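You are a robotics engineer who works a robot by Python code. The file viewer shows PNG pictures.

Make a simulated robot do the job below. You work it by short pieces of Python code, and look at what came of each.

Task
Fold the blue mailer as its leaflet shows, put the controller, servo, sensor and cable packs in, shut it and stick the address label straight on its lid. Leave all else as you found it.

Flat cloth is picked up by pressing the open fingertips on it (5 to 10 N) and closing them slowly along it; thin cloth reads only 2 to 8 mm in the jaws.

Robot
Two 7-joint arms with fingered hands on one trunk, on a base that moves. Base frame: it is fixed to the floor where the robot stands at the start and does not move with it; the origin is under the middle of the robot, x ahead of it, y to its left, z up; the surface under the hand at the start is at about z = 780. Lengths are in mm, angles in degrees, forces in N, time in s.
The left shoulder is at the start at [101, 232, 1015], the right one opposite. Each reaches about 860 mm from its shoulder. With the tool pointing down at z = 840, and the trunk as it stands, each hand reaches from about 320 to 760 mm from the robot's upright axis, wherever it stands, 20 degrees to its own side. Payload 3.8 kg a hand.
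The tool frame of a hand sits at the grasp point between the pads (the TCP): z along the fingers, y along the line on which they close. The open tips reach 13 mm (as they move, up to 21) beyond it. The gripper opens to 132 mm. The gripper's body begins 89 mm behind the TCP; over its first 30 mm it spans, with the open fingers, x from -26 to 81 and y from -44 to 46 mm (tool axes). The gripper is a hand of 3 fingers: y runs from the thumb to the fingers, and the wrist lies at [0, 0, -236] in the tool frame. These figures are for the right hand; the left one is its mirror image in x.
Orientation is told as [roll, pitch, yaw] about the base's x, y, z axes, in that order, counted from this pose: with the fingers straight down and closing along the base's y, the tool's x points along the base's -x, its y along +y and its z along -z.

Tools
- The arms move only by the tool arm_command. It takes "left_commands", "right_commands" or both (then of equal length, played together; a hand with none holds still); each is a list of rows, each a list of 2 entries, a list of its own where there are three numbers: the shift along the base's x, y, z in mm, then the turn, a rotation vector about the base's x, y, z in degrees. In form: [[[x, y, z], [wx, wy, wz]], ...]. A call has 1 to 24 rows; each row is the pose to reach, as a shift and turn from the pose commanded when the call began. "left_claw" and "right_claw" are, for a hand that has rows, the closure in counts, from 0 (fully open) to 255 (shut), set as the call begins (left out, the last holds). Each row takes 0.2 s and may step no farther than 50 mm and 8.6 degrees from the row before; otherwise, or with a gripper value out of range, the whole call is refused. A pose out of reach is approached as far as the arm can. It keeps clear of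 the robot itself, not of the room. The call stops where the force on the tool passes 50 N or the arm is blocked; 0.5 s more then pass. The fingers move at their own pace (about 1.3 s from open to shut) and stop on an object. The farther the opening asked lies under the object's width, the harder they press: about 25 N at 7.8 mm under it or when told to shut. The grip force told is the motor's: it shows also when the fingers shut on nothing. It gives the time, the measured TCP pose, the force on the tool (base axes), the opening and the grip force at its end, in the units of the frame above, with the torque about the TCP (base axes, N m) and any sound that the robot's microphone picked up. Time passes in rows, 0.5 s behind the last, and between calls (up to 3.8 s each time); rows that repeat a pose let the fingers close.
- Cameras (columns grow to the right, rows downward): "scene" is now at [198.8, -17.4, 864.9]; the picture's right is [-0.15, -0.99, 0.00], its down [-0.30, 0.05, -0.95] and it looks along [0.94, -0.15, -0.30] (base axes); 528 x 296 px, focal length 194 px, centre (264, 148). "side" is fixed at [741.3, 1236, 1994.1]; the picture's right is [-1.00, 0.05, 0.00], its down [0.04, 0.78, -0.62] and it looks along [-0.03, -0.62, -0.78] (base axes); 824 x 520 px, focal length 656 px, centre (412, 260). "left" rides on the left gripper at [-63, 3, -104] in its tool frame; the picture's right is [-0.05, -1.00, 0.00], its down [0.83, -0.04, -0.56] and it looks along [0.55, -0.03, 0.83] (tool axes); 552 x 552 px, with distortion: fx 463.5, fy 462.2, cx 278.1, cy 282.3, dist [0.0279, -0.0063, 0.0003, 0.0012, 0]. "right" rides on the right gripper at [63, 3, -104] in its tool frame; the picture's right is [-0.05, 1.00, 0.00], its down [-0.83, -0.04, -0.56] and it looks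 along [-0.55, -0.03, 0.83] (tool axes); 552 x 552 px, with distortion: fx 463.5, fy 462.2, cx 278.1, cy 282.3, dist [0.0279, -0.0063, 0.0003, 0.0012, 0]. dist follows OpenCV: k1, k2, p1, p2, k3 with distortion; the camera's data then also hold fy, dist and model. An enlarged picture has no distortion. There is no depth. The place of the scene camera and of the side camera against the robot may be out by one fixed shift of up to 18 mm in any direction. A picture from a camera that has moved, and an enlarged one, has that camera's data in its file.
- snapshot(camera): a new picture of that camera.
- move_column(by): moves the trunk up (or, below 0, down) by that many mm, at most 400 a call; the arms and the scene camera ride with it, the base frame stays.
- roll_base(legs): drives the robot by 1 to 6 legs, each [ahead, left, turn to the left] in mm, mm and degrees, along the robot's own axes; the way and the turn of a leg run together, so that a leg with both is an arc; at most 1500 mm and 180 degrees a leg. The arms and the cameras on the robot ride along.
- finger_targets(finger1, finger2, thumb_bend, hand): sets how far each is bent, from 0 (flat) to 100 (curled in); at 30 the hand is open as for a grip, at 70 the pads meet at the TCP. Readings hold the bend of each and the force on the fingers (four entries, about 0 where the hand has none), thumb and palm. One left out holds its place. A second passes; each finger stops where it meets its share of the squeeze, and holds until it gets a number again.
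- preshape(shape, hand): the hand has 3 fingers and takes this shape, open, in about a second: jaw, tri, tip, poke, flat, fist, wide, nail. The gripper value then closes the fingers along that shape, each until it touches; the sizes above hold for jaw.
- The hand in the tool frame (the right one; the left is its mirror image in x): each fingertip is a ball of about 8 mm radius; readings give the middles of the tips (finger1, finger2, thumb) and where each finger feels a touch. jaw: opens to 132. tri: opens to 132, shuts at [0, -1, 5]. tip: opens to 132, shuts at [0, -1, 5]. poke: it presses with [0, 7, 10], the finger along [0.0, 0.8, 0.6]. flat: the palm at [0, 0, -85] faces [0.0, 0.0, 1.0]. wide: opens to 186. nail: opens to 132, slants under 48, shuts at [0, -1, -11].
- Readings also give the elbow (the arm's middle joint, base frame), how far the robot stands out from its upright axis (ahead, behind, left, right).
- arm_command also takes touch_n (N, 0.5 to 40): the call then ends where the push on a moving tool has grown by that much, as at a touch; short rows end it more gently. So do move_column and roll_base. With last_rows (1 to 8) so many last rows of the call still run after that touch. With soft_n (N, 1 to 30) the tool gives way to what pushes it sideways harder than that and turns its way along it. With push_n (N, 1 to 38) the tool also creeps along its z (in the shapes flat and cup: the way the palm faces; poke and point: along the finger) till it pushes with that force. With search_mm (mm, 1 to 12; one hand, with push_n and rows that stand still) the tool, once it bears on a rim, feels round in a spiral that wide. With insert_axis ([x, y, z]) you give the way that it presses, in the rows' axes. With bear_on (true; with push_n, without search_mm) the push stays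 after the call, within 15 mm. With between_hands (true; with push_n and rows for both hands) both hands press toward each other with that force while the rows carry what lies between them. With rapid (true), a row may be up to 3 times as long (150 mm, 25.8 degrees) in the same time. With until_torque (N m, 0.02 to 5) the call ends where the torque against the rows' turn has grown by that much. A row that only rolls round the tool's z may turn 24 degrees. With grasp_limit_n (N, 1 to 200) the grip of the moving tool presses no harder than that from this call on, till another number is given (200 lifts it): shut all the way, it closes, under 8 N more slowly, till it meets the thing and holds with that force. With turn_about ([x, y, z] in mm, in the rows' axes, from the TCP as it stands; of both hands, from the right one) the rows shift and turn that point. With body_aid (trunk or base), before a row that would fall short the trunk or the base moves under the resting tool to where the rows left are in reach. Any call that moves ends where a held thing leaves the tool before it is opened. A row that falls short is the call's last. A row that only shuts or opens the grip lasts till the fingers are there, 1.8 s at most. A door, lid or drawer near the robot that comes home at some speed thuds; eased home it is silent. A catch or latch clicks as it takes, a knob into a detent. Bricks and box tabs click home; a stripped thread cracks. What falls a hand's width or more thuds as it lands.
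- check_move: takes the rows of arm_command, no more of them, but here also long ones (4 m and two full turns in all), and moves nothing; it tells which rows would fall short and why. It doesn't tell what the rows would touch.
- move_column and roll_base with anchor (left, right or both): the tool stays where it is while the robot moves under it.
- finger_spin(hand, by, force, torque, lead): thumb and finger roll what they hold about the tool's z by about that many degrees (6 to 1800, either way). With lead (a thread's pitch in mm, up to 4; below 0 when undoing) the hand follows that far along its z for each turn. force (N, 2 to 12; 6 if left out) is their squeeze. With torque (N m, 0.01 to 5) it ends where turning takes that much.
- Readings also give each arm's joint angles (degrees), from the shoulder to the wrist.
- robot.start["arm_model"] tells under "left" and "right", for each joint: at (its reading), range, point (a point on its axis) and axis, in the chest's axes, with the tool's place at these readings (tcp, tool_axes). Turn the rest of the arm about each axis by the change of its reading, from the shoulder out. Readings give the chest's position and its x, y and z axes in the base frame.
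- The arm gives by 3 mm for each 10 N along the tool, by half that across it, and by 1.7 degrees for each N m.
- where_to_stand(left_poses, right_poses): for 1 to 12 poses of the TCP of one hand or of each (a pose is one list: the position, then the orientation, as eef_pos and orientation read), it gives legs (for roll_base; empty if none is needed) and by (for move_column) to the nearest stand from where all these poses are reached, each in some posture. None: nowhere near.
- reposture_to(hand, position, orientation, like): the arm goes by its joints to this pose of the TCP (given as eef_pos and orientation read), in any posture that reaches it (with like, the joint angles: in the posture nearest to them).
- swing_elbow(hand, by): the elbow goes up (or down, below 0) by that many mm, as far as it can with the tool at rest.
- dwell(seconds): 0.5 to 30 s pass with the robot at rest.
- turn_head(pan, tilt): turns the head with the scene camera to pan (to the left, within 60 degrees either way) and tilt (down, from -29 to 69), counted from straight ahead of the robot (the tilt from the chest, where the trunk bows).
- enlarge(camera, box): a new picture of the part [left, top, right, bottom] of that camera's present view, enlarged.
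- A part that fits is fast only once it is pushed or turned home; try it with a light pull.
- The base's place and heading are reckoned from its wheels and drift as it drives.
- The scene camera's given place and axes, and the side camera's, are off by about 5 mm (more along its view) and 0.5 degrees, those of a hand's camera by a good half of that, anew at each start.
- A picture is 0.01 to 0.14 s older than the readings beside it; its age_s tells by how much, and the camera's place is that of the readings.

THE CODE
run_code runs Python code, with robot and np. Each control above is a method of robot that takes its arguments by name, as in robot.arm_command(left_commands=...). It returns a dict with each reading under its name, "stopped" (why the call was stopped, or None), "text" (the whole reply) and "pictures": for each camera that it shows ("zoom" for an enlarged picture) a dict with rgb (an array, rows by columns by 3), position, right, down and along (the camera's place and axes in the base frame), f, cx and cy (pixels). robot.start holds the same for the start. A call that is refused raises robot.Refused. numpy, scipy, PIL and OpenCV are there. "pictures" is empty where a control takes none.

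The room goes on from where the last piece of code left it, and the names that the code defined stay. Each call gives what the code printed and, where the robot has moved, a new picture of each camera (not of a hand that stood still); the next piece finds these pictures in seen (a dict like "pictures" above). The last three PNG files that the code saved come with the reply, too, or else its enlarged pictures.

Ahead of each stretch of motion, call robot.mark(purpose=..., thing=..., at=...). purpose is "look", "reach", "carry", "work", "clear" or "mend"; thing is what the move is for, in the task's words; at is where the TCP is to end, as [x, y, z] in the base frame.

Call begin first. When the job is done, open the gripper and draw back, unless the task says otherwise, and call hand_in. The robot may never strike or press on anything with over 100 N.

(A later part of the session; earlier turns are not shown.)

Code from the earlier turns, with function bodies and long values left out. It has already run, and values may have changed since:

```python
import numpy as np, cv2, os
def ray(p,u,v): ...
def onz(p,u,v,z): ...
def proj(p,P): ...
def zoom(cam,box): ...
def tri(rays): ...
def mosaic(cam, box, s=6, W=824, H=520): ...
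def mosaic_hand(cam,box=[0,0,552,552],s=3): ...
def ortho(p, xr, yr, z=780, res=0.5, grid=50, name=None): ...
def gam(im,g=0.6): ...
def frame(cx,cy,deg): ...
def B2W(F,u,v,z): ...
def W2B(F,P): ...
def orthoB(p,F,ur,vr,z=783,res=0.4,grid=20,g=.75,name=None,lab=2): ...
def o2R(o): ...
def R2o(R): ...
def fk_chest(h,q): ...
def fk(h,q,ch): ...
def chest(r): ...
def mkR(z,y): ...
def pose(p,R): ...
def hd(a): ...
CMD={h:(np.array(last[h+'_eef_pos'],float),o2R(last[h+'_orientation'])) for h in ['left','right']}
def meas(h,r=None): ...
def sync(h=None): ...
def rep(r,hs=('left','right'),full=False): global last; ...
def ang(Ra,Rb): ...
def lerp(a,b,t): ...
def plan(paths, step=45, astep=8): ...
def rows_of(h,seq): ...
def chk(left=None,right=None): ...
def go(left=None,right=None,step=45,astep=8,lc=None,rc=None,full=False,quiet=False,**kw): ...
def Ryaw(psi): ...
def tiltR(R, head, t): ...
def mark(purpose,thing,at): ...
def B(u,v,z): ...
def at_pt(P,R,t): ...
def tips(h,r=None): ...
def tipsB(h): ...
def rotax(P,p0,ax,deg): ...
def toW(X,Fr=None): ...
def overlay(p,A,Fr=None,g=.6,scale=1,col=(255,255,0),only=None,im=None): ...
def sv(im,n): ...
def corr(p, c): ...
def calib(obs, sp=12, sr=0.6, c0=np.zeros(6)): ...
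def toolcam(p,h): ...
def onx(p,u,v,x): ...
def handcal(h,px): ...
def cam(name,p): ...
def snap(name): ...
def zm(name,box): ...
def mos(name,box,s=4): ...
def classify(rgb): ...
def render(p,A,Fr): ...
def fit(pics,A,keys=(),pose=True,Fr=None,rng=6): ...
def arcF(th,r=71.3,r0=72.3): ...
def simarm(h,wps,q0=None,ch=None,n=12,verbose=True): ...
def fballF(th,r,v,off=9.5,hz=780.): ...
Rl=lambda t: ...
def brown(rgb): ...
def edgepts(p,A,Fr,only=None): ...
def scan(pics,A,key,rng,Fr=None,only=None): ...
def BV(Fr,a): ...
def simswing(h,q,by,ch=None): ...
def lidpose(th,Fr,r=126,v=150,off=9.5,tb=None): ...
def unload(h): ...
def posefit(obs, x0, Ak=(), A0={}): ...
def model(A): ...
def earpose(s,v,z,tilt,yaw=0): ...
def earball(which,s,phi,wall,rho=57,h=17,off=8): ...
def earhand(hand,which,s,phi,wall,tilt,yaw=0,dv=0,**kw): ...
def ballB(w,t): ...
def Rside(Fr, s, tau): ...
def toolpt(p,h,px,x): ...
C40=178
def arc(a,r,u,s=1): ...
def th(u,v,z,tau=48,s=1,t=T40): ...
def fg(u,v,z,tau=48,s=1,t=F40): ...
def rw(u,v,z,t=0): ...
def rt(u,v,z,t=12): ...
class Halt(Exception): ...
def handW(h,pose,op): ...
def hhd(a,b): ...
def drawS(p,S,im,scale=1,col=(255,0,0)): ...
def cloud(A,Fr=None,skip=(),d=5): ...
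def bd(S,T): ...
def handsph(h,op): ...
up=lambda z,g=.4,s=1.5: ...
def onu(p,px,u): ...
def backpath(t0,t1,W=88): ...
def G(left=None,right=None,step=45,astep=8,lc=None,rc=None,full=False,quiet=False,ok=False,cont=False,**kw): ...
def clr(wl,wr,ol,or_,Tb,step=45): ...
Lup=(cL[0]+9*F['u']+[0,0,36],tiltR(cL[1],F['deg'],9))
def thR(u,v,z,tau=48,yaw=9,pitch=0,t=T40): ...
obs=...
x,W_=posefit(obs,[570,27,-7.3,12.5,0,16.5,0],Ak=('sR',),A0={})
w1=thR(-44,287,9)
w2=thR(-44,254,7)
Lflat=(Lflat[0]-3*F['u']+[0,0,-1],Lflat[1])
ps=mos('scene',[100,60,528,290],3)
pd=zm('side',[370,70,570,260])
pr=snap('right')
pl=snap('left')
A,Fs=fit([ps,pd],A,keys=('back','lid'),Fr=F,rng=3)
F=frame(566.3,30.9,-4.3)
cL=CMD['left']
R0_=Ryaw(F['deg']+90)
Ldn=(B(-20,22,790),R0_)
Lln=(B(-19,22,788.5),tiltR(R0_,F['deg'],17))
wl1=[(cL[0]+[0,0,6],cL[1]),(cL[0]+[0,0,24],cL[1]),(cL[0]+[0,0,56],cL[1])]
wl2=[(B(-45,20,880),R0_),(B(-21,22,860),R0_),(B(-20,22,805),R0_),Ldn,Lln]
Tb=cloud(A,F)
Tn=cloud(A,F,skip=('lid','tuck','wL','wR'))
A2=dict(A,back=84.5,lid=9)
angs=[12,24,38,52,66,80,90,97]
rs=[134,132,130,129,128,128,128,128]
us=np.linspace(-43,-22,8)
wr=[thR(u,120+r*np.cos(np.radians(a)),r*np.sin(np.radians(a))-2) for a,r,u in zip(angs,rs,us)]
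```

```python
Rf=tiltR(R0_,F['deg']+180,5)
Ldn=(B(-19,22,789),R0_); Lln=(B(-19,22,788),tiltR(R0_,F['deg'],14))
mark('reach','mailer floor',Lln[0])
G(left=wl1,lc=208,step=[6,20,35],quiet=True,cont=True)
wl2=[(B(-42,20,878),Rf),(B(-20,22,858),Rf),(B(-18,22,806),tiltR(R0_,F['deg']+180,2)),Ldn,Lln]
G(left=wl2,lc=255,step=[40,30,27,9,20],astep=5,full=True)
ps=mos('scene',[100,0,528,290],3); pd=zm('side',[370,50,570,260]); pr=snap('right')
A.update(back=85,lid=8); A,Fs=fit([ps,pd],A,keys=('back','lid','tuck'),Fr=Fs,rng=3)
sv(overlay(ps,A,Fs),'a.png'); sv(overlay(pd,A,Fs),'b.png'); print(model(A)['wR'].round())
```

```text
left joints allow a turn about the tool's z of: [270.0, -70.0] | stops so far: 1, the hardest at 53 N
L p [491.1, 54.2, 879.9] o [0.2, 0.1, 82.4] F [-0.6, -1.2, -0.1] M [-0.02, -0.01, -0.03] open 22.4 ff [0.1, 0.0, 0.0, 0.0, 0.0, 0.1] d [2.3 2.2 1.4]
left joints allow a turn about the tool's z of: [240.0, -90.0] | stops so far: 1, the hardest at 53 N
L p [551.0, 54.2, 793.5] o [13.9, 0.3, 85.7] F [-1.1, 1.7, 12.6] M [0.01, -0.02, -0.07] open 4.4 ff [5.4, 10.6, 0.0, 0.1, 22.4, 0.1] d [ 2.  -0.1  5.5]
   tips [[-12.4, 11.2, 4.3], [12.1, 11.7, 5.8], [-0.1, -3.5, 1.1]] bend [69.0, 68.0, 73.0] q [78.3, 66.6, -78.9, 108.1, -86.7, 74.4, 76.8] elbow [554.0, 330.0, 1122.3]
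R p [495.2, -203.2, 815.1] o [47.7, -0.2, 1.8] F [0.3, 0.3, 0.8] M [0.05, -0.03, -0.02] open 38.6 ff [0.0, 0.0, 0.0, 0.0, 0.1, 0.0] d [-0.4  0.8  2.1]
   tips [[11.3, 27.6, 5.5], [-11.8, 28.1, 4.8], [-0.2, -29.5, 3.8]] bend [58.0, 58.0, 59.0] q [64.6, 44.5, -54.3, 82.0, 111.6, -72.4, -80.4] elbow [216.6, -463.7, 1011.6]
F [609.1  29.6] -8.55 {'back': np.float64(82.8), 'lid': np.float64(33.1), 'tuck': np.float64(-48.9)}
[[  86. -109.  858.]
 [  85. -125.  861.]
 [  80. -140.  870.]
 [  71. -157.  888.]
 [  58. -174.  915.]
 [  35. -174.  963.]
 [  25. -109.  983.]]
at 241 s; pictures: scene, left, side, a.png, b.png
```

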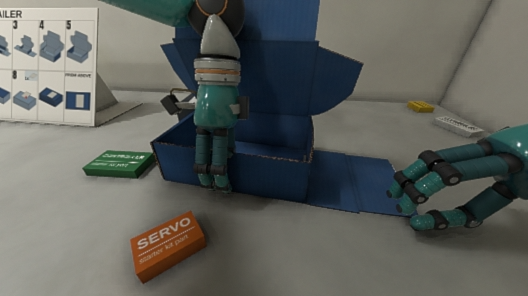

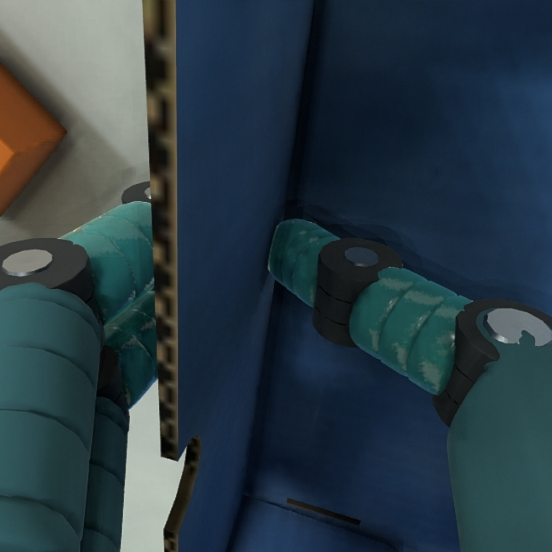

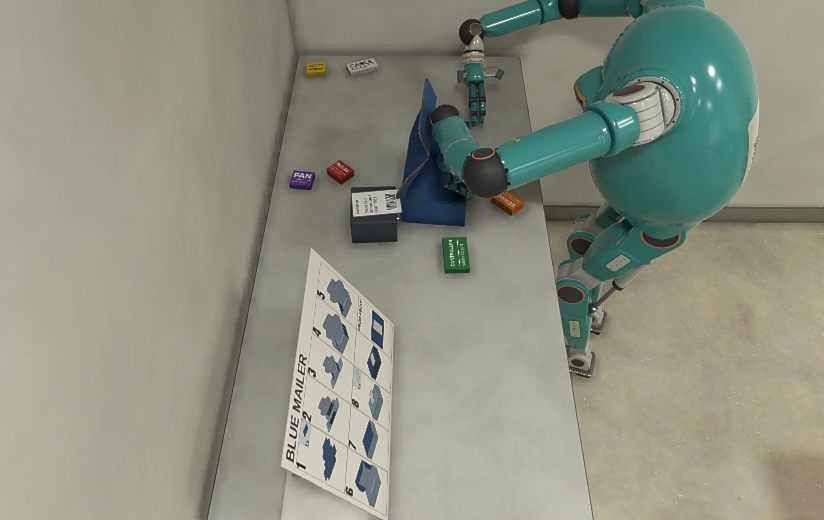

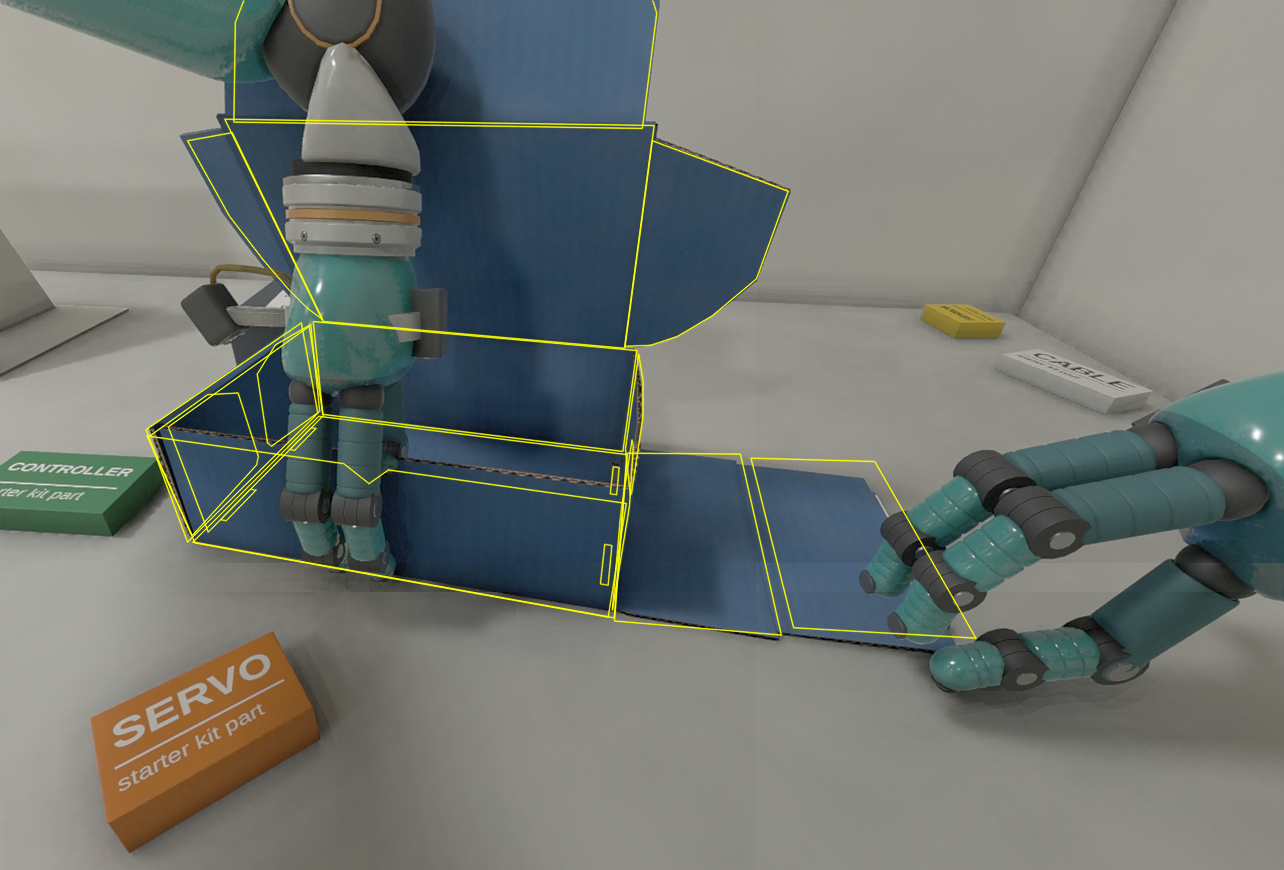

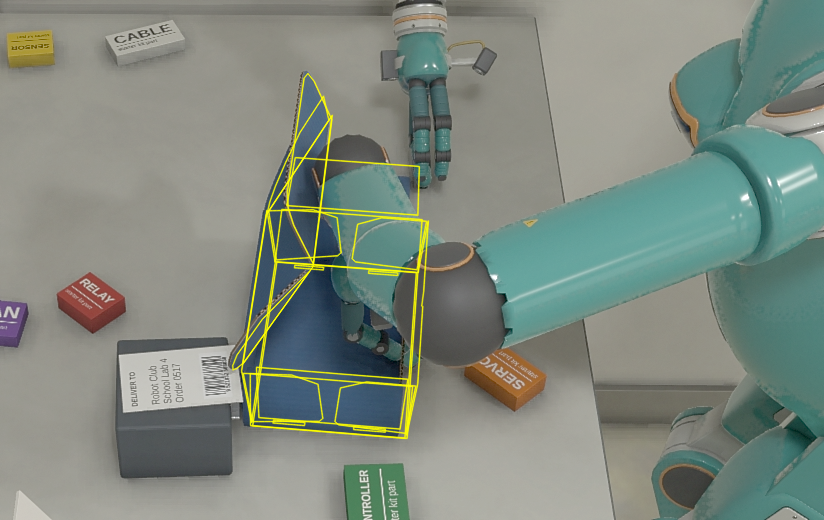

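```python
pd2=zm('side',[340,170,470,252]); z2=zm('scene',[150,90,230,150])
sv(cv2.resize(gam(pd2['rgb']),None,fx=1.5,fy=1.5,interpolation=cv2.INTER_CUBIC),'a.png'); sv(up(z2,.6,2),'b.png')
```

```text
at 241 s; pictures: a.png, b.png
```

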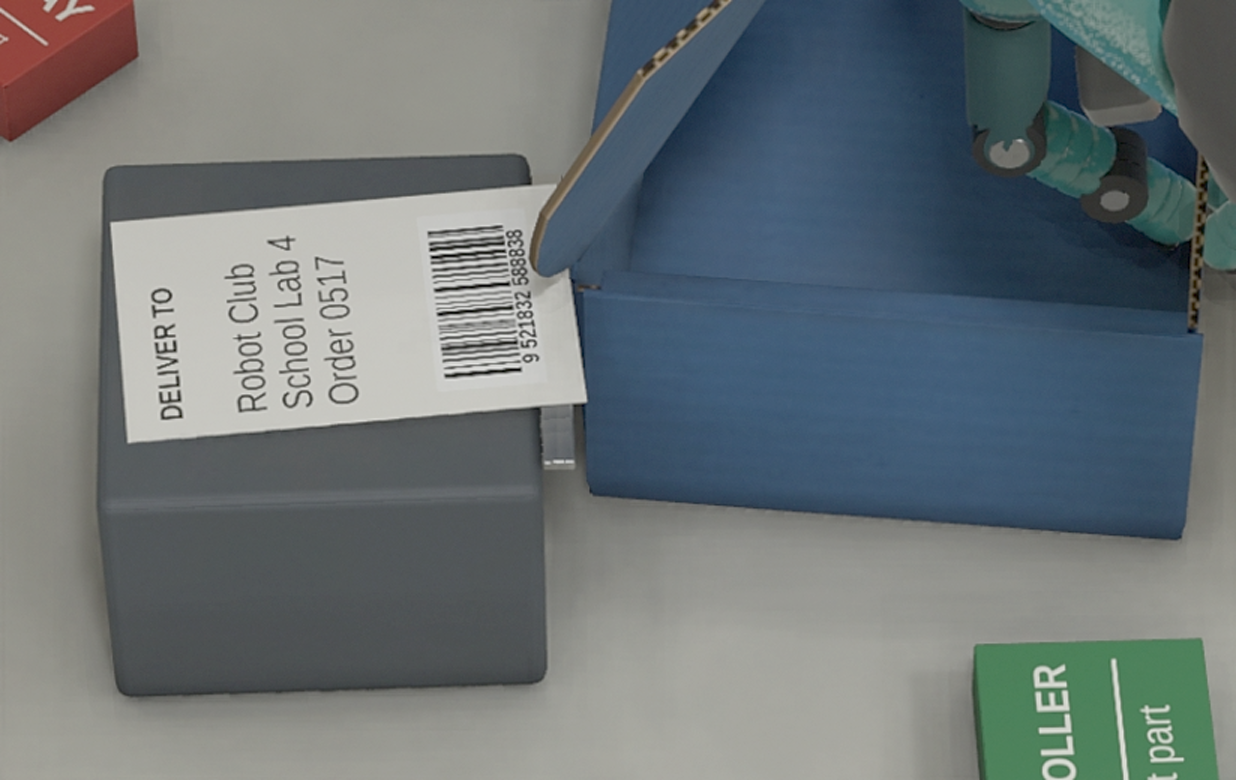

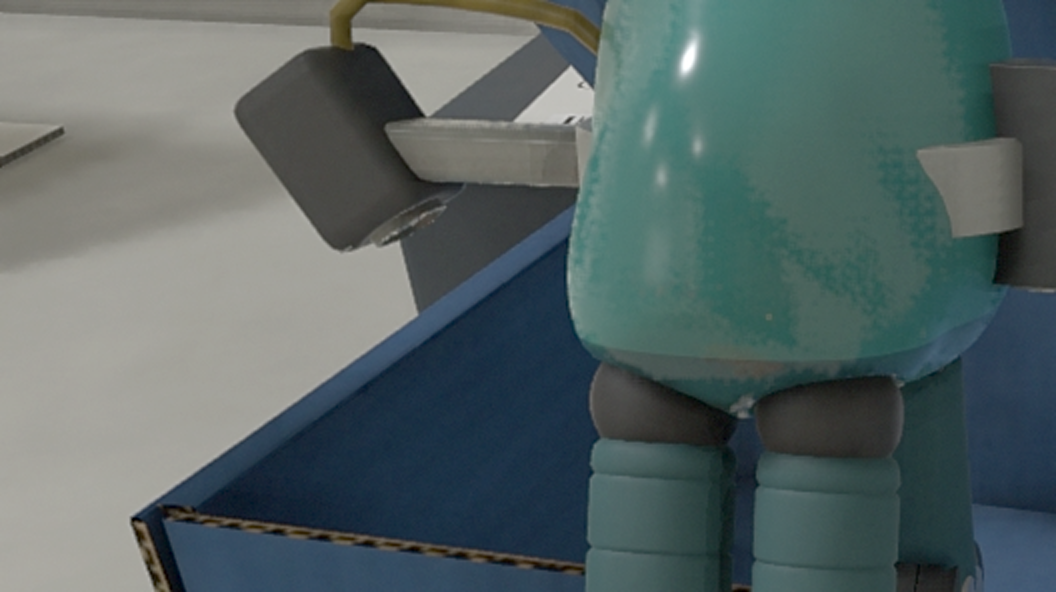

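```python
pl=snap('left')
obs=[(pd2,'sL',3,(591/1.5,494/1.5)),(pd2,'sL',0,(1182/1.5,538/1.5)),(pd2,'sL',1,(1201/1.5,335/1.5)),(pd2,'sL',2,(583/1.5,293/1.5)),
(ps,'sR',0,(618,611)),(ps,'sR',1,(779,639)),(ps,'sL',0,(190,541)),(ps,'sL',1,(150,430)),(ps,'front',5,(627,485)),(ps,'iR',2,(865,478)),(pl,'slotfR',0,(288,499)),(pl,'slotfR',3,(360,519))]
x,W_=posefit(obs,[612,30,-8,0,0,0,92,0],Ak=('front','sR'),A0={'sL':90,'iL':180})
F=frame(*x[:3]); print(tipsB('left'),tipsB('right'),W2B(F,meas('left')[0]))
A.update(front=x[6],sR=0); sv(overlay(pl,A,F,scale=1.3),'a.png')
```

```text
[616.5  28.2  -8.2  -0.5  -0.2  -0.5  90.9   0.6] [-0.3 -0.2  2.1  1.2  3.1  2.5  1.8  0.3 -0.9 -0.7 -2.  -1.9  4.7 -2.8  3.8 -2.   0.7  0.  -1.8 -0.3 -2.5 -1.2 -2.9  0.1]
[[-81.3  27.9 792. ]
 [-80.4   3.4 790.7]
 [-65.4  16.6 791.6]] [[-102.1 -226.1  831.8]
 [ -79.3 -222.2  832.7]
 [ -83.7 -263.1  790.7]] [-68.54072436  16.34024897 793.5       ]
at 241 s; pictures: a.png
```

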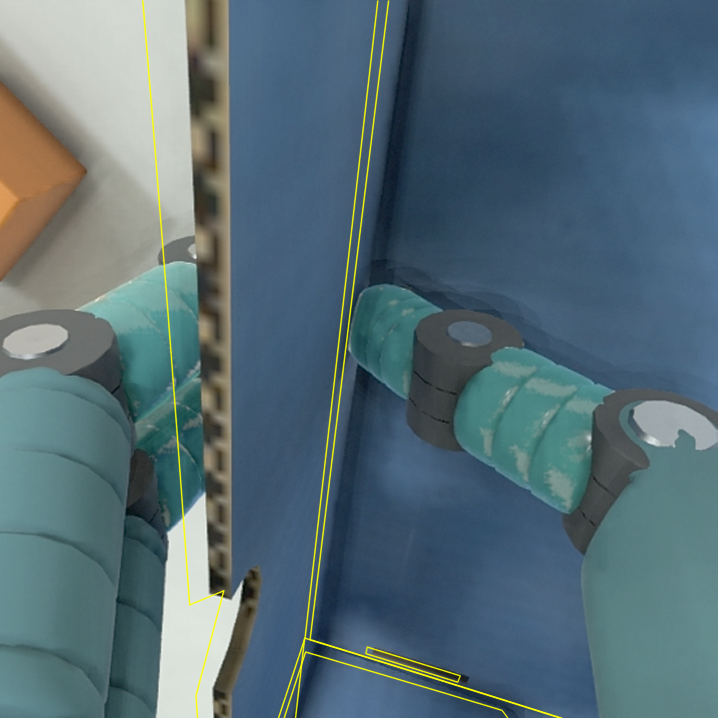

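```python
F=frame(619.3,27.8,-8.2); cR=CMD['right']
R0_=Ryaw(82)
Lp=(B(-77,16,828)+[-1.5,0,0],R0_)
wl=[(CMD['left'][0]+[-3,0,9],tiltR(R0_,F['deg'],9)),(Lp[0]+[1,0,-14],tiltR(R0_,F['deg'],2)),Lp]
wr=[(cR[0]+[-3,-4,10],cR[1]),(cR[0]+[-8,0,45],cR[1]),(cR[0]+[-10,15,85],cR[1])]
mark('mend','mailer front wall',Lp[0])
G(left=wl,right=wr,lc=222,step=[12,36,45],cont=True)
print(tipsB('left'))
G(left=[Lp,Lp,Lp],lc=255,quiet=True)
pl=snap('left'); sv(overlay(pl,A,F,scale=1.3),'a.png')
```

```text
left joints allow a turn about the tool's z of: [260.0, -80.0] | right joints allow a turn about the tool's z of: [270.0, -100.0] | stops so far: 1, the hardest at 53 N
L p [545.8, 55.3, 830.1] o [0.3, 0.1, 82.1] F [0.9, 1.3, 0.3] M [0.0, 0.02, -0.01] open 15.8 ff [0.0, 0.0, 0.0, 0.1, 0.0, 0.0] d [1.9 0.7 2.1]
R p [488.0, -188.8, 900.5] o [47.5, -0.1, 1.8] F [0.3, 1.0, -0.3] M [0.02, 0.0, 0.02] open 38.6 ff [0.1, 0.0, 0.0, 0.1, 0.0, 0.0] d [2.4 0.2 2.5]
[[-94.   28.6 825.7]
 [-93.8   4.4 824.4]
 [-59.8  17.2 826. ]]
left joints allow a turn about the tool's z of: [260.0, -80.0] | stops so far: 1, the hardest at 53 N
L p [546.0, 55.5, 830.0] o [0.3, 0.0, 82.1] F [0.5, 0.4, 0.4] M [0.03, 0.01, 0.02] open 2.2 ff [11.7, 8.3, 0.0, 0.0, 20.2, 0.0] d [2.1 0.9 2. ]
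at 244 s; pictures: scene, right, left, side, a.png
```

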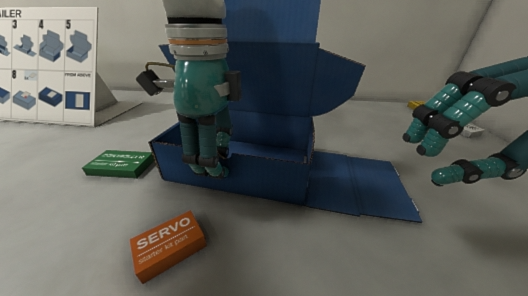

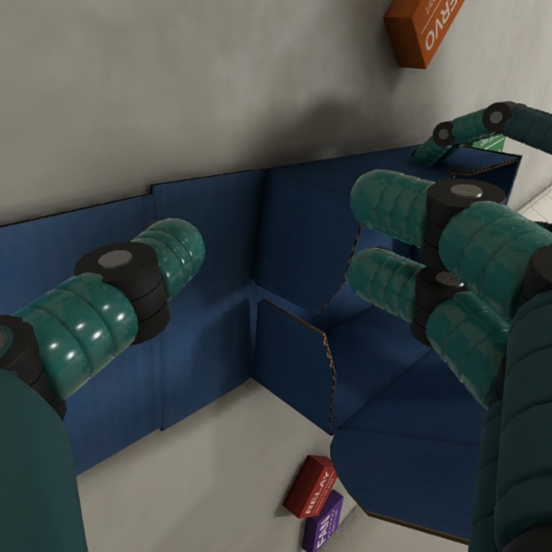

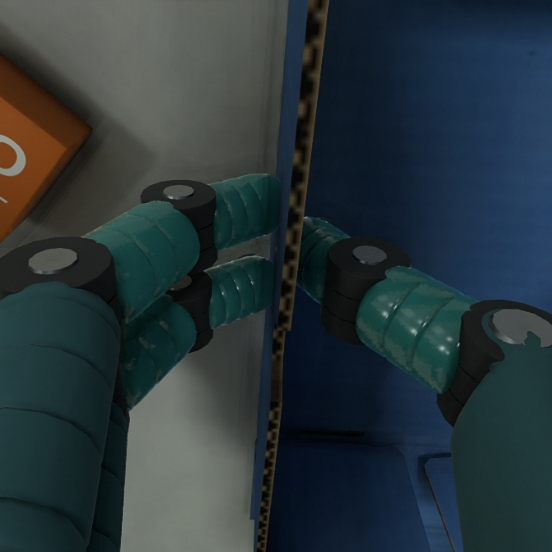

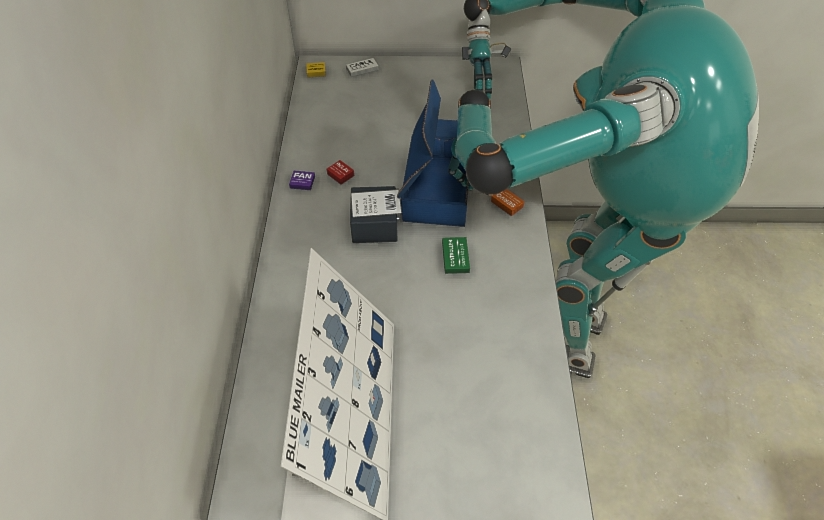

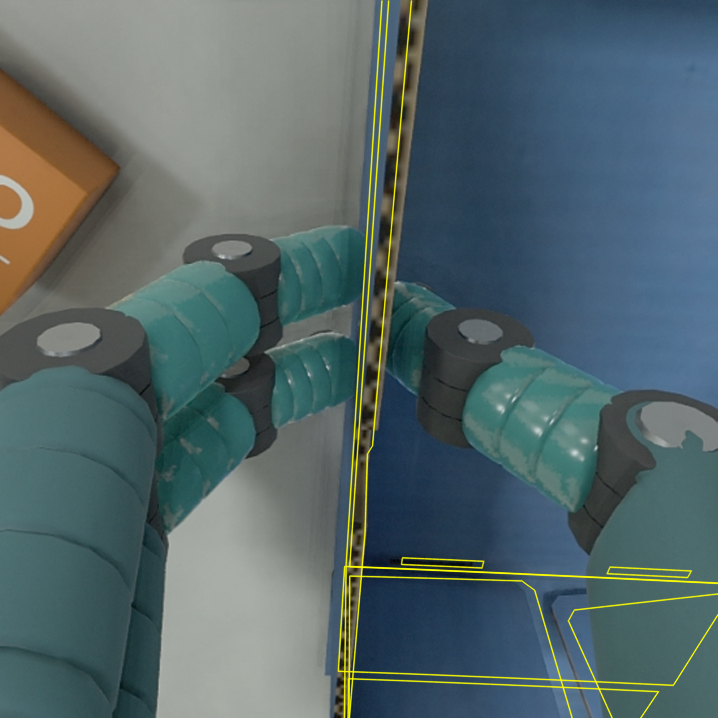

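```python
Fn=frame(582,30,-5)
Ln=(B2W(Fn,-79,16,828)+[-1.8,-.7,0],Ryaw(85)); Lh=(Ln[0]-2.5*Fn['u']+[0,0,-4.5],Ln[1])
A.update(front=88,back=86,lid=31,tuck=-47,sR=0); Tb=cloud(A,Fn)
Rpush=tiltR(Ryaw(-5),-5+180+35,35)
def rp(u,z,v=-78): return (B2W(Fn,u,v,z),Rpush)
def lidfor(w):
    S=handW('right',w,40)
    for lid in np.arange(31,-45,-2):
        if bd(S,cloud(dict(A,back=84,lid=lid),Fn,skip=[k for k in model(A) if k not in('lid','tuck','wR')],d=8))>0: return lid
pts=[rp(-25,965),rp(20,972),rp(60,980),rp(100,980),rp(135,972),rp(150,966)]
print([lidfor(w) for w in pts]); SLh=handW('left',Lh,0); print([round(hhd(handW('right',w,40),SLh)) for w in pts]); simarm('right',pts)
M=toW(model(dict(A,back=84,lid=-27))['wL'],Fn); print(M.round())
```

```text
[np.int64(31), np.int64(25), np.int64(7), np.int64(-9), np.int64(29), np.int64(-35)]
[13, 41, 68, 78, 97, 107]
right err 0.0 0.0 q [ 95.  33. -67. 114.  61. -72.  -7.] elbow [ 330. -393. 1127.] wrist [ 433. -113. 1159.]
right err 0.0 0.0 q [ 96.  31. -66. 104.  64. -69. -14.] elbow [ 339. -380. 1133.] wrist [ 478. -117. 1166.]
right err 0.0 0.0 q [ 98.  28. -65.  94.  67. -67. -21.] elbow [ 348. -365. 1139.] wrist [ 518. -121. 1174.]
right err 0.0 0.0 q [ 99.  24. -65.  82.  70. -65. -29.] elbow [ 358. -344. 1141.] wrist [ 557. -124. 1174.]
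right err 0.0 0.0 q [100.  20. -65.  71.  72. -63. -37.] elbow [ 366. -321. 1138.] wrist [ 592. -127. 1166.]
right err 0.0 0.0 q [100.  18. -65.  66.  73. -61. -40.] elbow [ 370. -309. 1136.] wrist [ 607. -129. 1160.]
[[677. 130. 857.]
 [686. 144. 856.]
 [698. 156. 860.]
 [717. 170. 873.]
 [741. 183. 894.]
 [770. 180. 938.]
 [752. 124. 974.]]
at 244 s; pictures: none, as the robot has not moved
```

```python
cR=CMD['right']
wr=[(B2W(Fn,-55,-150,935),lerp(cR,pts[0],.5)[1]),rp(-35,962,-92),rp(-25,965,-85)]
wl=[lerp(CMD['left'],Ln,.5),Ln,Lh]
c=clr(wl,wr,0,40,Tb); assert c[:,0].min()>5
mark('mend','mailer',Lh[0])
G(left=wl,right=wr,step=[30,30,12])
F=Fn
wr=[rp(20,972,-80),rp(60,980),rp(100,980),rp(128,973),rp(128,973)]
mark('work','mailer lid',wr[-1][0])
G(right=wr,step=25,quiet=True)
pd=zm('side',[340,50,540,260]); A2,_=fit([pd],dict(A,back=84,lid=-24),keys=('back','lid','tuck'),Fr=frame(580,30,-5),rng=3); sv(overlay(pd,A2,_),'b.png')
wr=[rp(70,975,-85),rp(15,950,-125)]
mark('clear','mailer lid',wr[-1][0])
G(right=wr,step=35)
ps=mos('scene',[100,0,528,290],3); pd=zm('side',[340,50,540,260])
A,Fs=fit([ps,pd],dict(A,back=84,lid=4),keys=('back','lid','tuck'),Fr=frame(580,30,-5),rng=3)
sv(overlay(ps,A,Fs),'a.png'); sv(overlay(pd,A,Fs),'c.png')
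```

```text
[(137, -11, 79), (108, -11, 70), (79, -10, 58), (55, -9, 50), (33, -6, 42), (19, -3, 33), (20, -6, 23)]
left joints allow a turn about the tool's z of: [270.0, -70.0] | right joints allow a turn about the tool's z of: [230.0, -340.0] | stops so far: 1, the hardest at 53 N
L p [502.0, 51.8, 829.6] o [0.2, 0.2, 85.1] F [2.4, 2.6, 8.0] M [0.02, 0.04, 0.01] open 2.7 ff [12.3, 9.5, 0.2, 0.0, 23.3, 0.0] d [ 1.6 -0.5  6.1]
R p [547.7, -52.5, 967.7] o [21.7, -28.0, -10.3] F [-0.1, 1.0, 0.8] M [0.01, -0.05, -0.03] open 38.6 ff [0.0, 0.1, 0.1, 0.1, 0.1, 0.0] d [-2.  -0.   2.7]
right joints allow a turn about the tool's z of: [250.0, -140.0] | stops so far: 1, the hardest at 53 N
R p [701.0, -57.2, 976.3] o [21.7, -28.0, -10.4] F [-2.2, -0.1, 0.8] M [-0.04, 0.02, -0.03] open 39.9 ff [0.1, 0.0, 0.1, 0.0, 1.7, 0.1] d [-1.7  1.7  3.3]
F [574.4  27. ] -7.12 {'back': np.float64(84.0), 'lid': np.float64(-27.8), 'tuck': np.float64(-49.6)}
right joints allow a turn about the tool's z of: [240.0, -350.0] | stops so far: 1, the hardest at 53 N
L p [501.8, 51.6, 829.6] o [0.2, 0.2, 85.1] F [0.4, 1.0, 8.0] M [0.02, 0.01, 0.02] open 2.6 ff [12.2, 9.4, 0.0, 0.0, 22.2, 0.0] d [ 1.4 -0.7  6.1]
R p [589.7, -95.0, 953.2] o [21.8, -28.2, -10.4] F [0.5, -0.8, -0.6] M [-0.01, -0.04, -0.01] open 40.7 ff [0.0, 0.0, 0.0, 0.0, 0.0, 0.0] d [3.7 0.8 3.2]
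F [569.5  25.9] -6.5 {'back': np.float64(80.6), 'lid': np.float64(-0.5), 'tuck': np.float64(-46.6)}
at 249 s; pictures: scene, right, left, side, b.png, a.png, c.png
```

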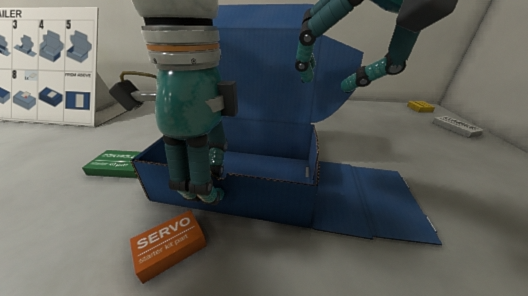

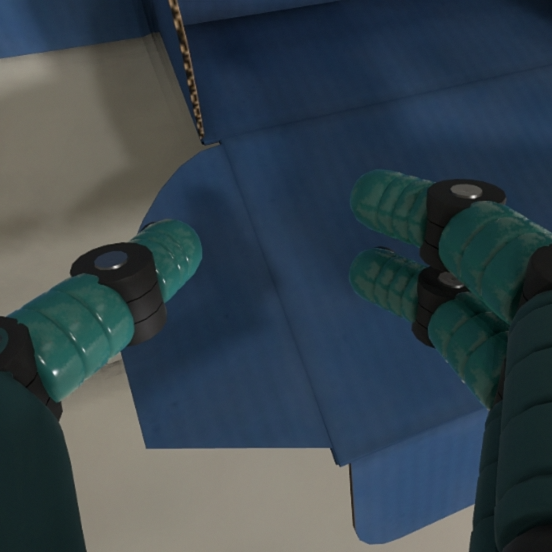

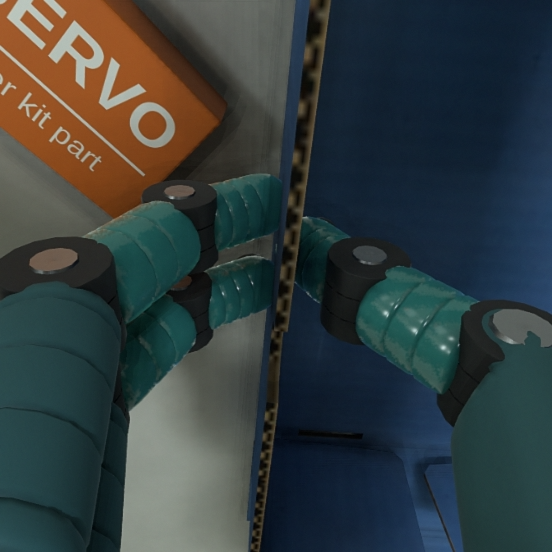

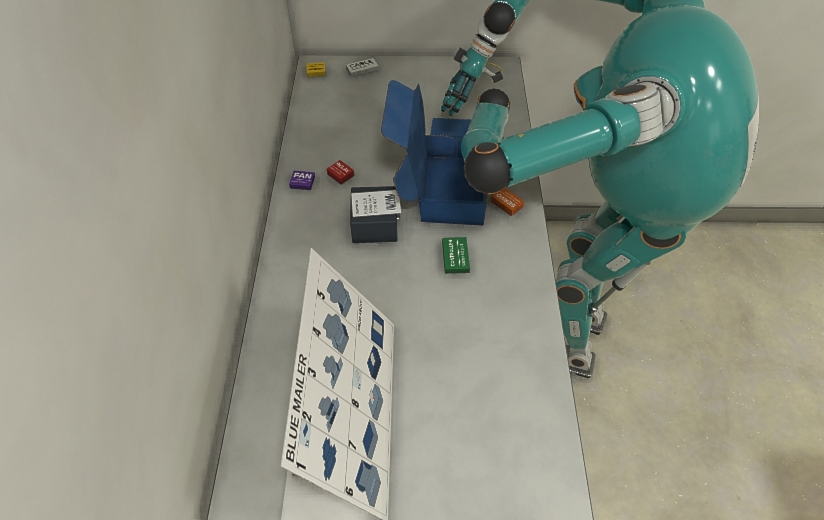

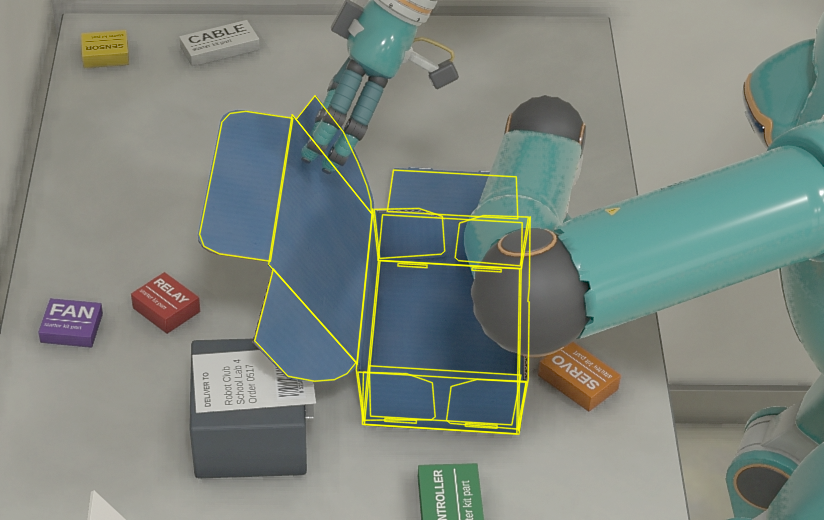

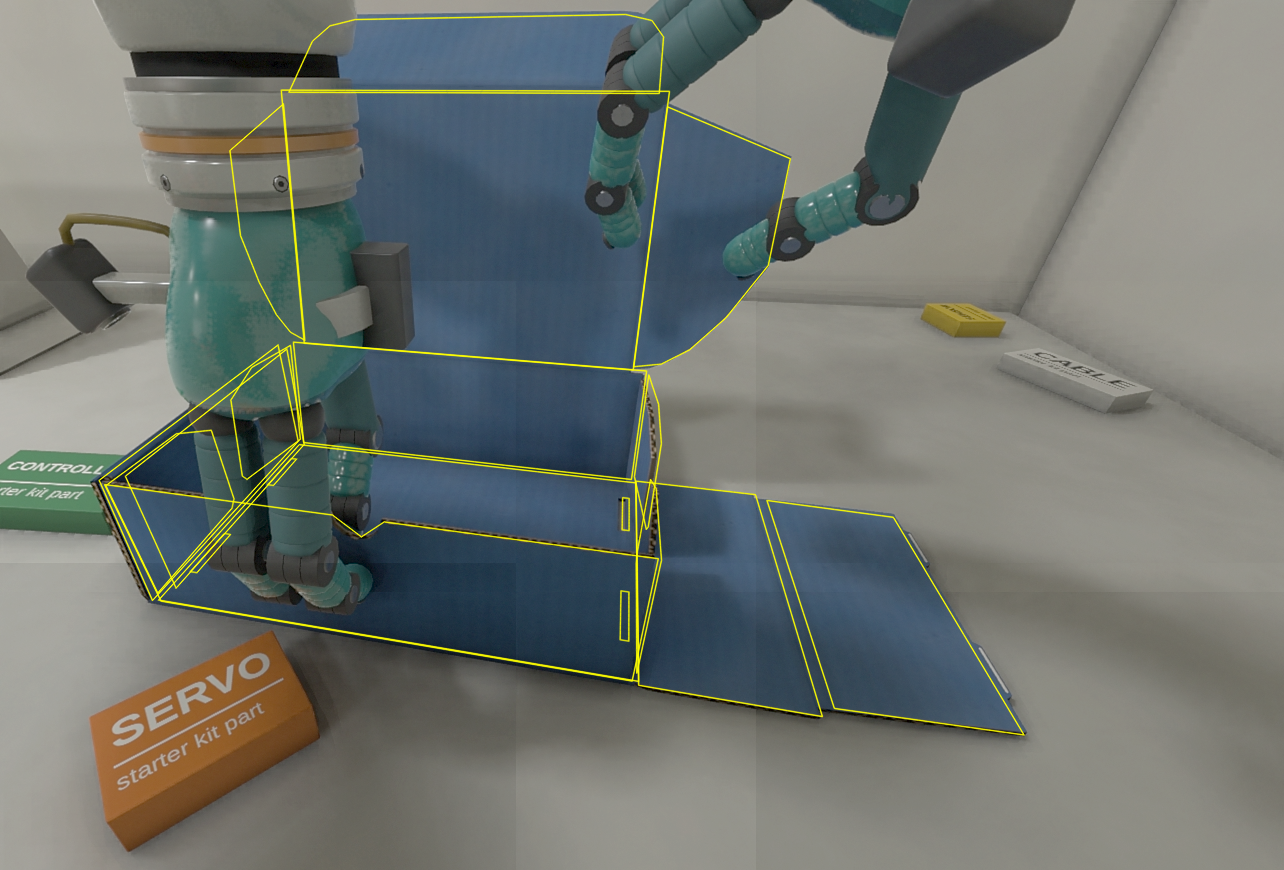

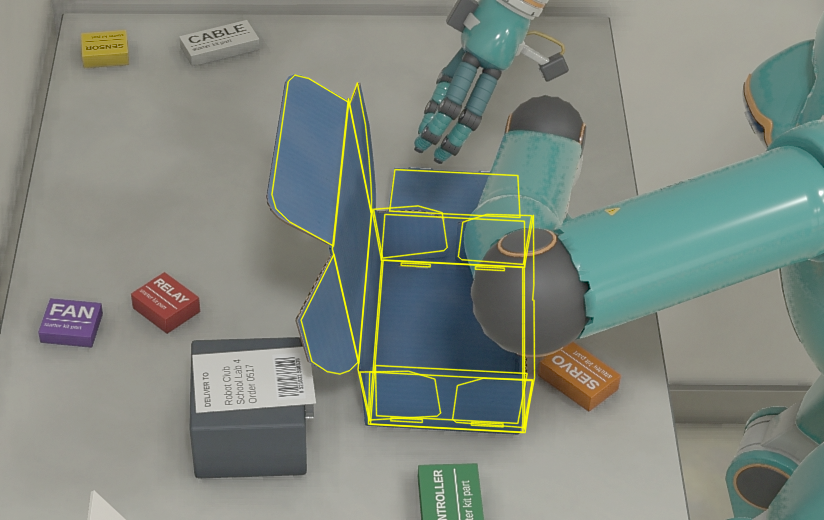

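```python
F=frame(576,27,-6.5)
cL=CMD['left']; cR=CMD['right']; Lflat=cL
Lup=(cL[0]+8*F['u']+[0,0,37],tiltR(cL[1],F['deg'],9))
Rg=thR(-42,292,24)
wr=[(B(-10,-200,915),lerp(cR,Rg,.5)[1]),(B(-32,-268,868),lerp(cR,Rg,.95)[1]),(Rg[0]+[0,0,18],Rg[1]),Rg]
wl=[lerp(cL,Lup,.2),lerp(cL,Lup,.8),Lup,Lup]
simarm('right',wr)
mark('reach','mailer right side panel',Rg[0])
G(left=wl,right=wr,rc=C40,step=[40,40,20,20],full=True)
print(tipsB('right'))
ps=mos('scene',[100,60,528,290],3); pd=zm('side',[340,50,540,260]); pr=snap('right')
sv(gam(ps['rgb']),'a.png'); sv(gam(pd['rgb']),'b.png'); sv(gam(pr['rgb']),'c.png')
```

```text
right err 0.0 0.0 q [ 80.  50. -60. 101.  95. -61. -51.] elbow [ 244. -475. 1090.] wrist [ 486. -300. 1105.]
right err 0.0 0.0 q [ 71.  49. -55.  81. 117. -75. -81.] elbow [ 224. -476. 1051.] wrist [ 515. -407. 1030.]
right err 0.0 0.0 q [ 69.  49. -55.  79. 118. -76. -84.] elbow [ 217. -476. 1041.] wrist [ 508. -418. 1006.]
right err 0.0 0.0 q [ 68.  47. -56.  77. 117. -76. -86.] elbow [ 217. -472. 1032.] wrist [ 508. -418.  988.]
left joints allow a turn about the tool's z of: [260.0, -80.0] | right joints allow a turn about the tool's z of: [280.0, -90.0] | stops so far: 1, the hardest at 53 N
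L p [508.5, 53.2, 862.0] o [9.2, -0.1, 85.2] F [-0.1, -0.1, -1.0] M [0.0, 0.06, -0.01] open 2.4 ff [11.3, 8.8, 0.1, 0.0, 20.3, 0.0] d [0.1 1.8 1.5]
   tips [[-12.0, 7.3, 4.8], [12.4, 7.5, 3.2], [0.7, -7.2, 3.3]] bend [71.0, 70.0, 72.0] q [84.3, 71.4, -76.3, 124.5, -87.2, 78.2, 90.4] elbow [551.4, 340.4, 1159.9]
R p [501.1, -240.8, 831.5] o [47.9, 0.0, 2.2] F [-0.4, 0.3, -0.8] M [-0.01, -0.01, 0.01] open 40.5 ff [0.1, 0.0, 0.1, 0.0, 0.0, 0.0] d [0.6 1.8 1.5]
   tips [[11.3, 27.6, 5.5], [-11.8, 28.1, 4.8], [-0.4, -30.4, 4.1]] bend [58.0, 58.0, 58.0] q [67.4, 47.4, -55.3, 77.6, 116.7, -75.7, -85.3] elbow [216.8, -471.5, 1031.8]
[[ -58.7 -253.9  848.3]
 [ -35.8 -250.6  849.1]
 [ -41.1 -291.6  806.2]]
at 252 s; pictures: scene, right, left, side, a.png, b.png, c.png
```

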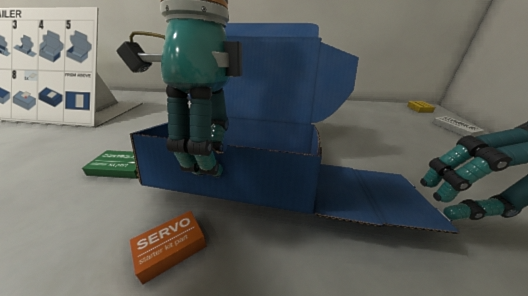

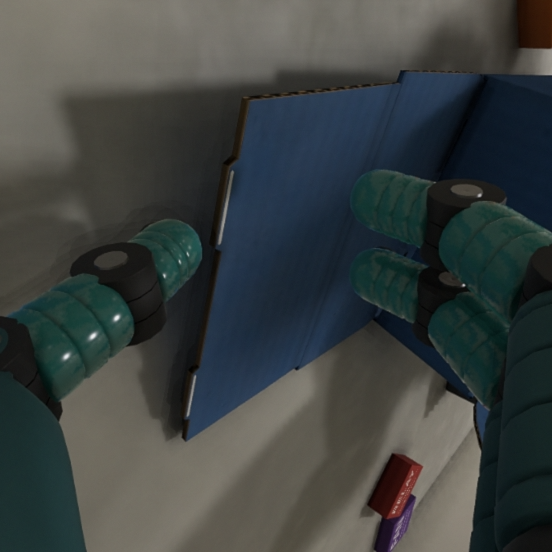

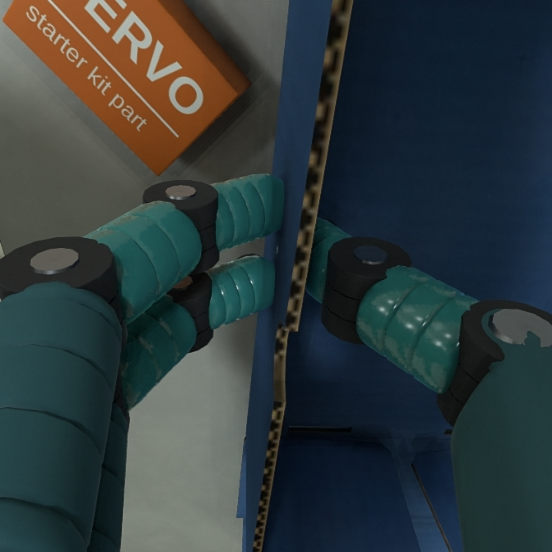

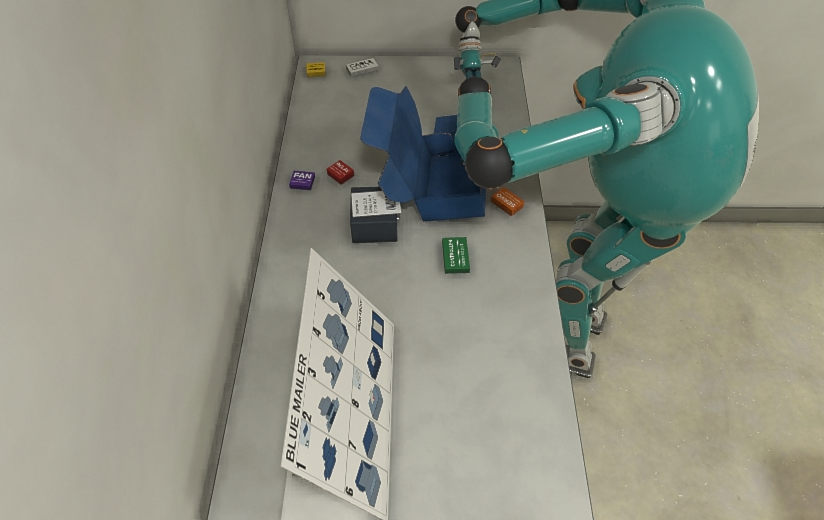

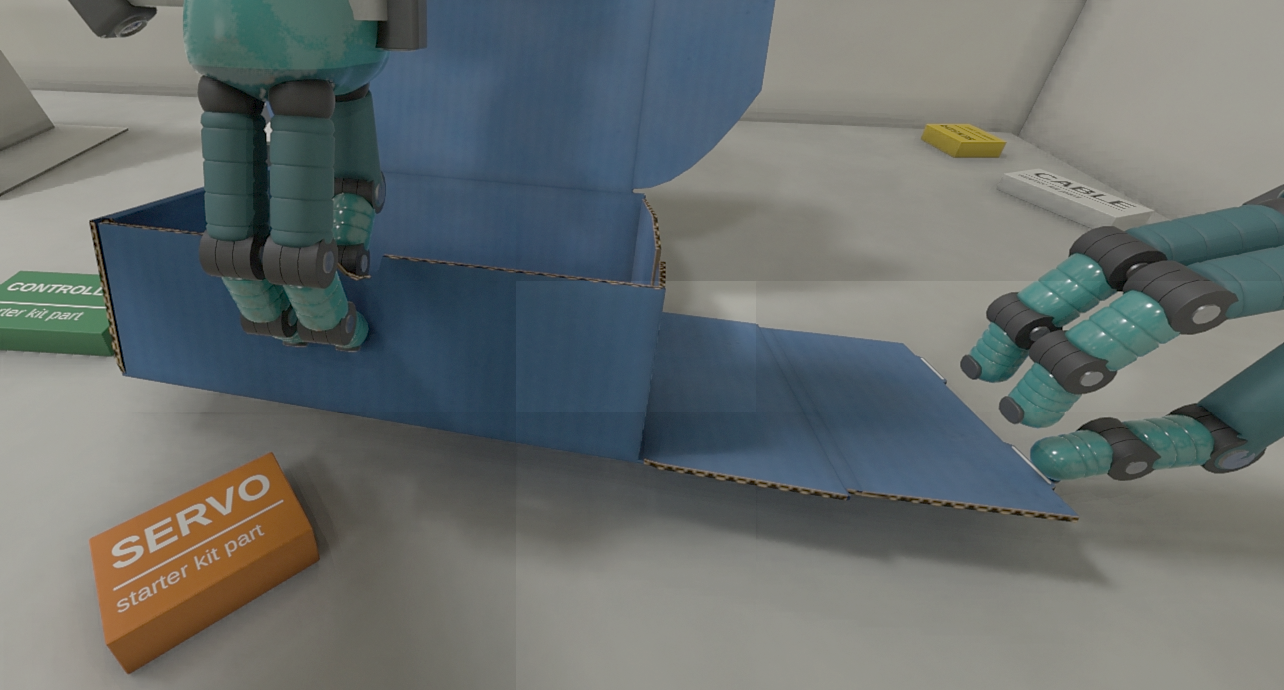

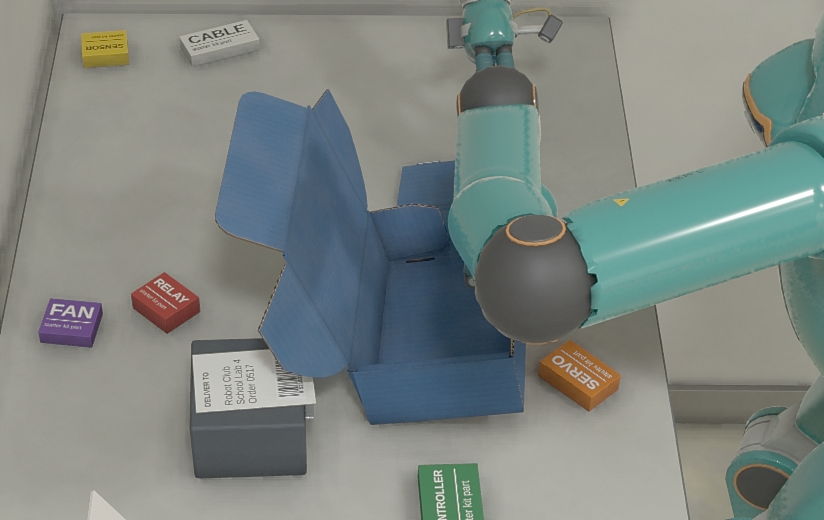

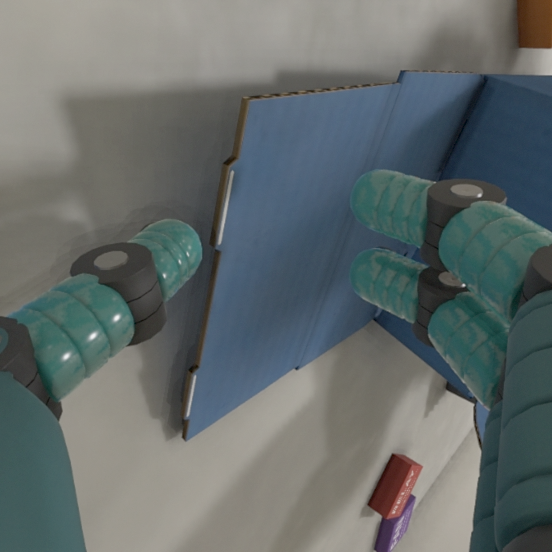

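```python
Pa,e=tri([ray(pr,245,98),ray(ps,1077,519)]); Pb,e2=tri([ray(pr,185,439),ray(ps,904,343)]); a,b=W2B(F,Pa),W2B(F,Pb); print(a.round(1),b.round(1),e,e2)
t=(-48-a[0])/(b[0]-a[0]); q=a+(b-a)*t; print(q.round(1)); assert q[2]>805
w1=thR(-48,288,10); w2=thR(-48,-q[1]-17,9)
mark('reach','mailer right side panel',w2[0])
G(right=[w1,w2],step=[16,17],quiet=True); print(tipsB('right'))
Ld=(Lflat[0]-2*F['u']+[0,0,-1],Lflat[1]); Ld2=(Ld[0]-4*F['u'],Ld[1])
mark('carry','mailer',Ld2[0])
G(left=[(Ld[0]+[0,0,12]+2*F['u'],lerp(Ld,Lup,.25)[1]),Ld,Ld2],step=[14,6,4])
ps=mos('scene',[100,0,528,290],3); pd=zm('side',[340,50,540,260]); pr=snap('right'); pl=snap('left')
A.update(sR=7,back=83,lid=-3); A,Fs=fit([ps,pd],A,keys=('back','lid'),Fr=frame(571,26,-7),rng=2)
sv(overlay(ps,A,Fs),'a.png'); sv(np.hstack([overlay(pl,A,Fs),overlay(pr,A,Fs)]),'b.png'); sv(gam(zm('side',[400,175,500,238])['rgb']),'c.png')
```

```text
[ -82.2 -273.8  815.8] [  54.2 -275.6  786.4] [1.457768237922347, 1.4577682379225774] [0.6089334954077523, 0.6089334954075991]
[ -48.  -274.2  808.5]
right joints allow a turn about the tool's z of: [280.0, -90.0] | stops so far: 1, the hardest at 53 N
R p [498.5, -208.6, 817.3] o [47.7, -0.1, 2.2] F [-0.2, -0.2, -0.4] M [-0.02, 0.0, -0.03] open 40.5 ff [0.0, 0.1, 0.1, 0.1, 0.2, 0.1] d [-0.  -1.2  2.3]
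[[ -65.  -222.2  834. ]
 [ -42.1 -218.9  834.9]
 [ -47.3 -260.   792.1]]
left joints allow a turn about the tool's z of: [280.0, -70.0] | stops so far: 1, the hardest at 53 N
L p [496.3, 52.8, 829.1] o [-0.1, 0.2, 85.0] F [1.4, 1.8, 13.8] M [-0.01, -0.05, 0.0] open 2.4 ff [12.1, 10.3, 0.1, 0.1, 25.1, 0.0] d [ 1.9 -0.2  6.6]
R p [496.4, -208.0, 816.2] o [47.8, 0.0, 2.2] F [-0.5, -0.6, 0.2] M [-0.01, -0.03, 0.0] open 40.2 ff [0.1, 0.1, 0.1, 0.0, 0.4, 0.0] d [-2.1 -0.6  1.2]
F [566.8  23. ] -7.17 {'back': np.float64(84.8), 'lid': np.float64(-1.0)}
at 254 s; pictures: scene, right, left, side, a.png, b.png, c.png
```

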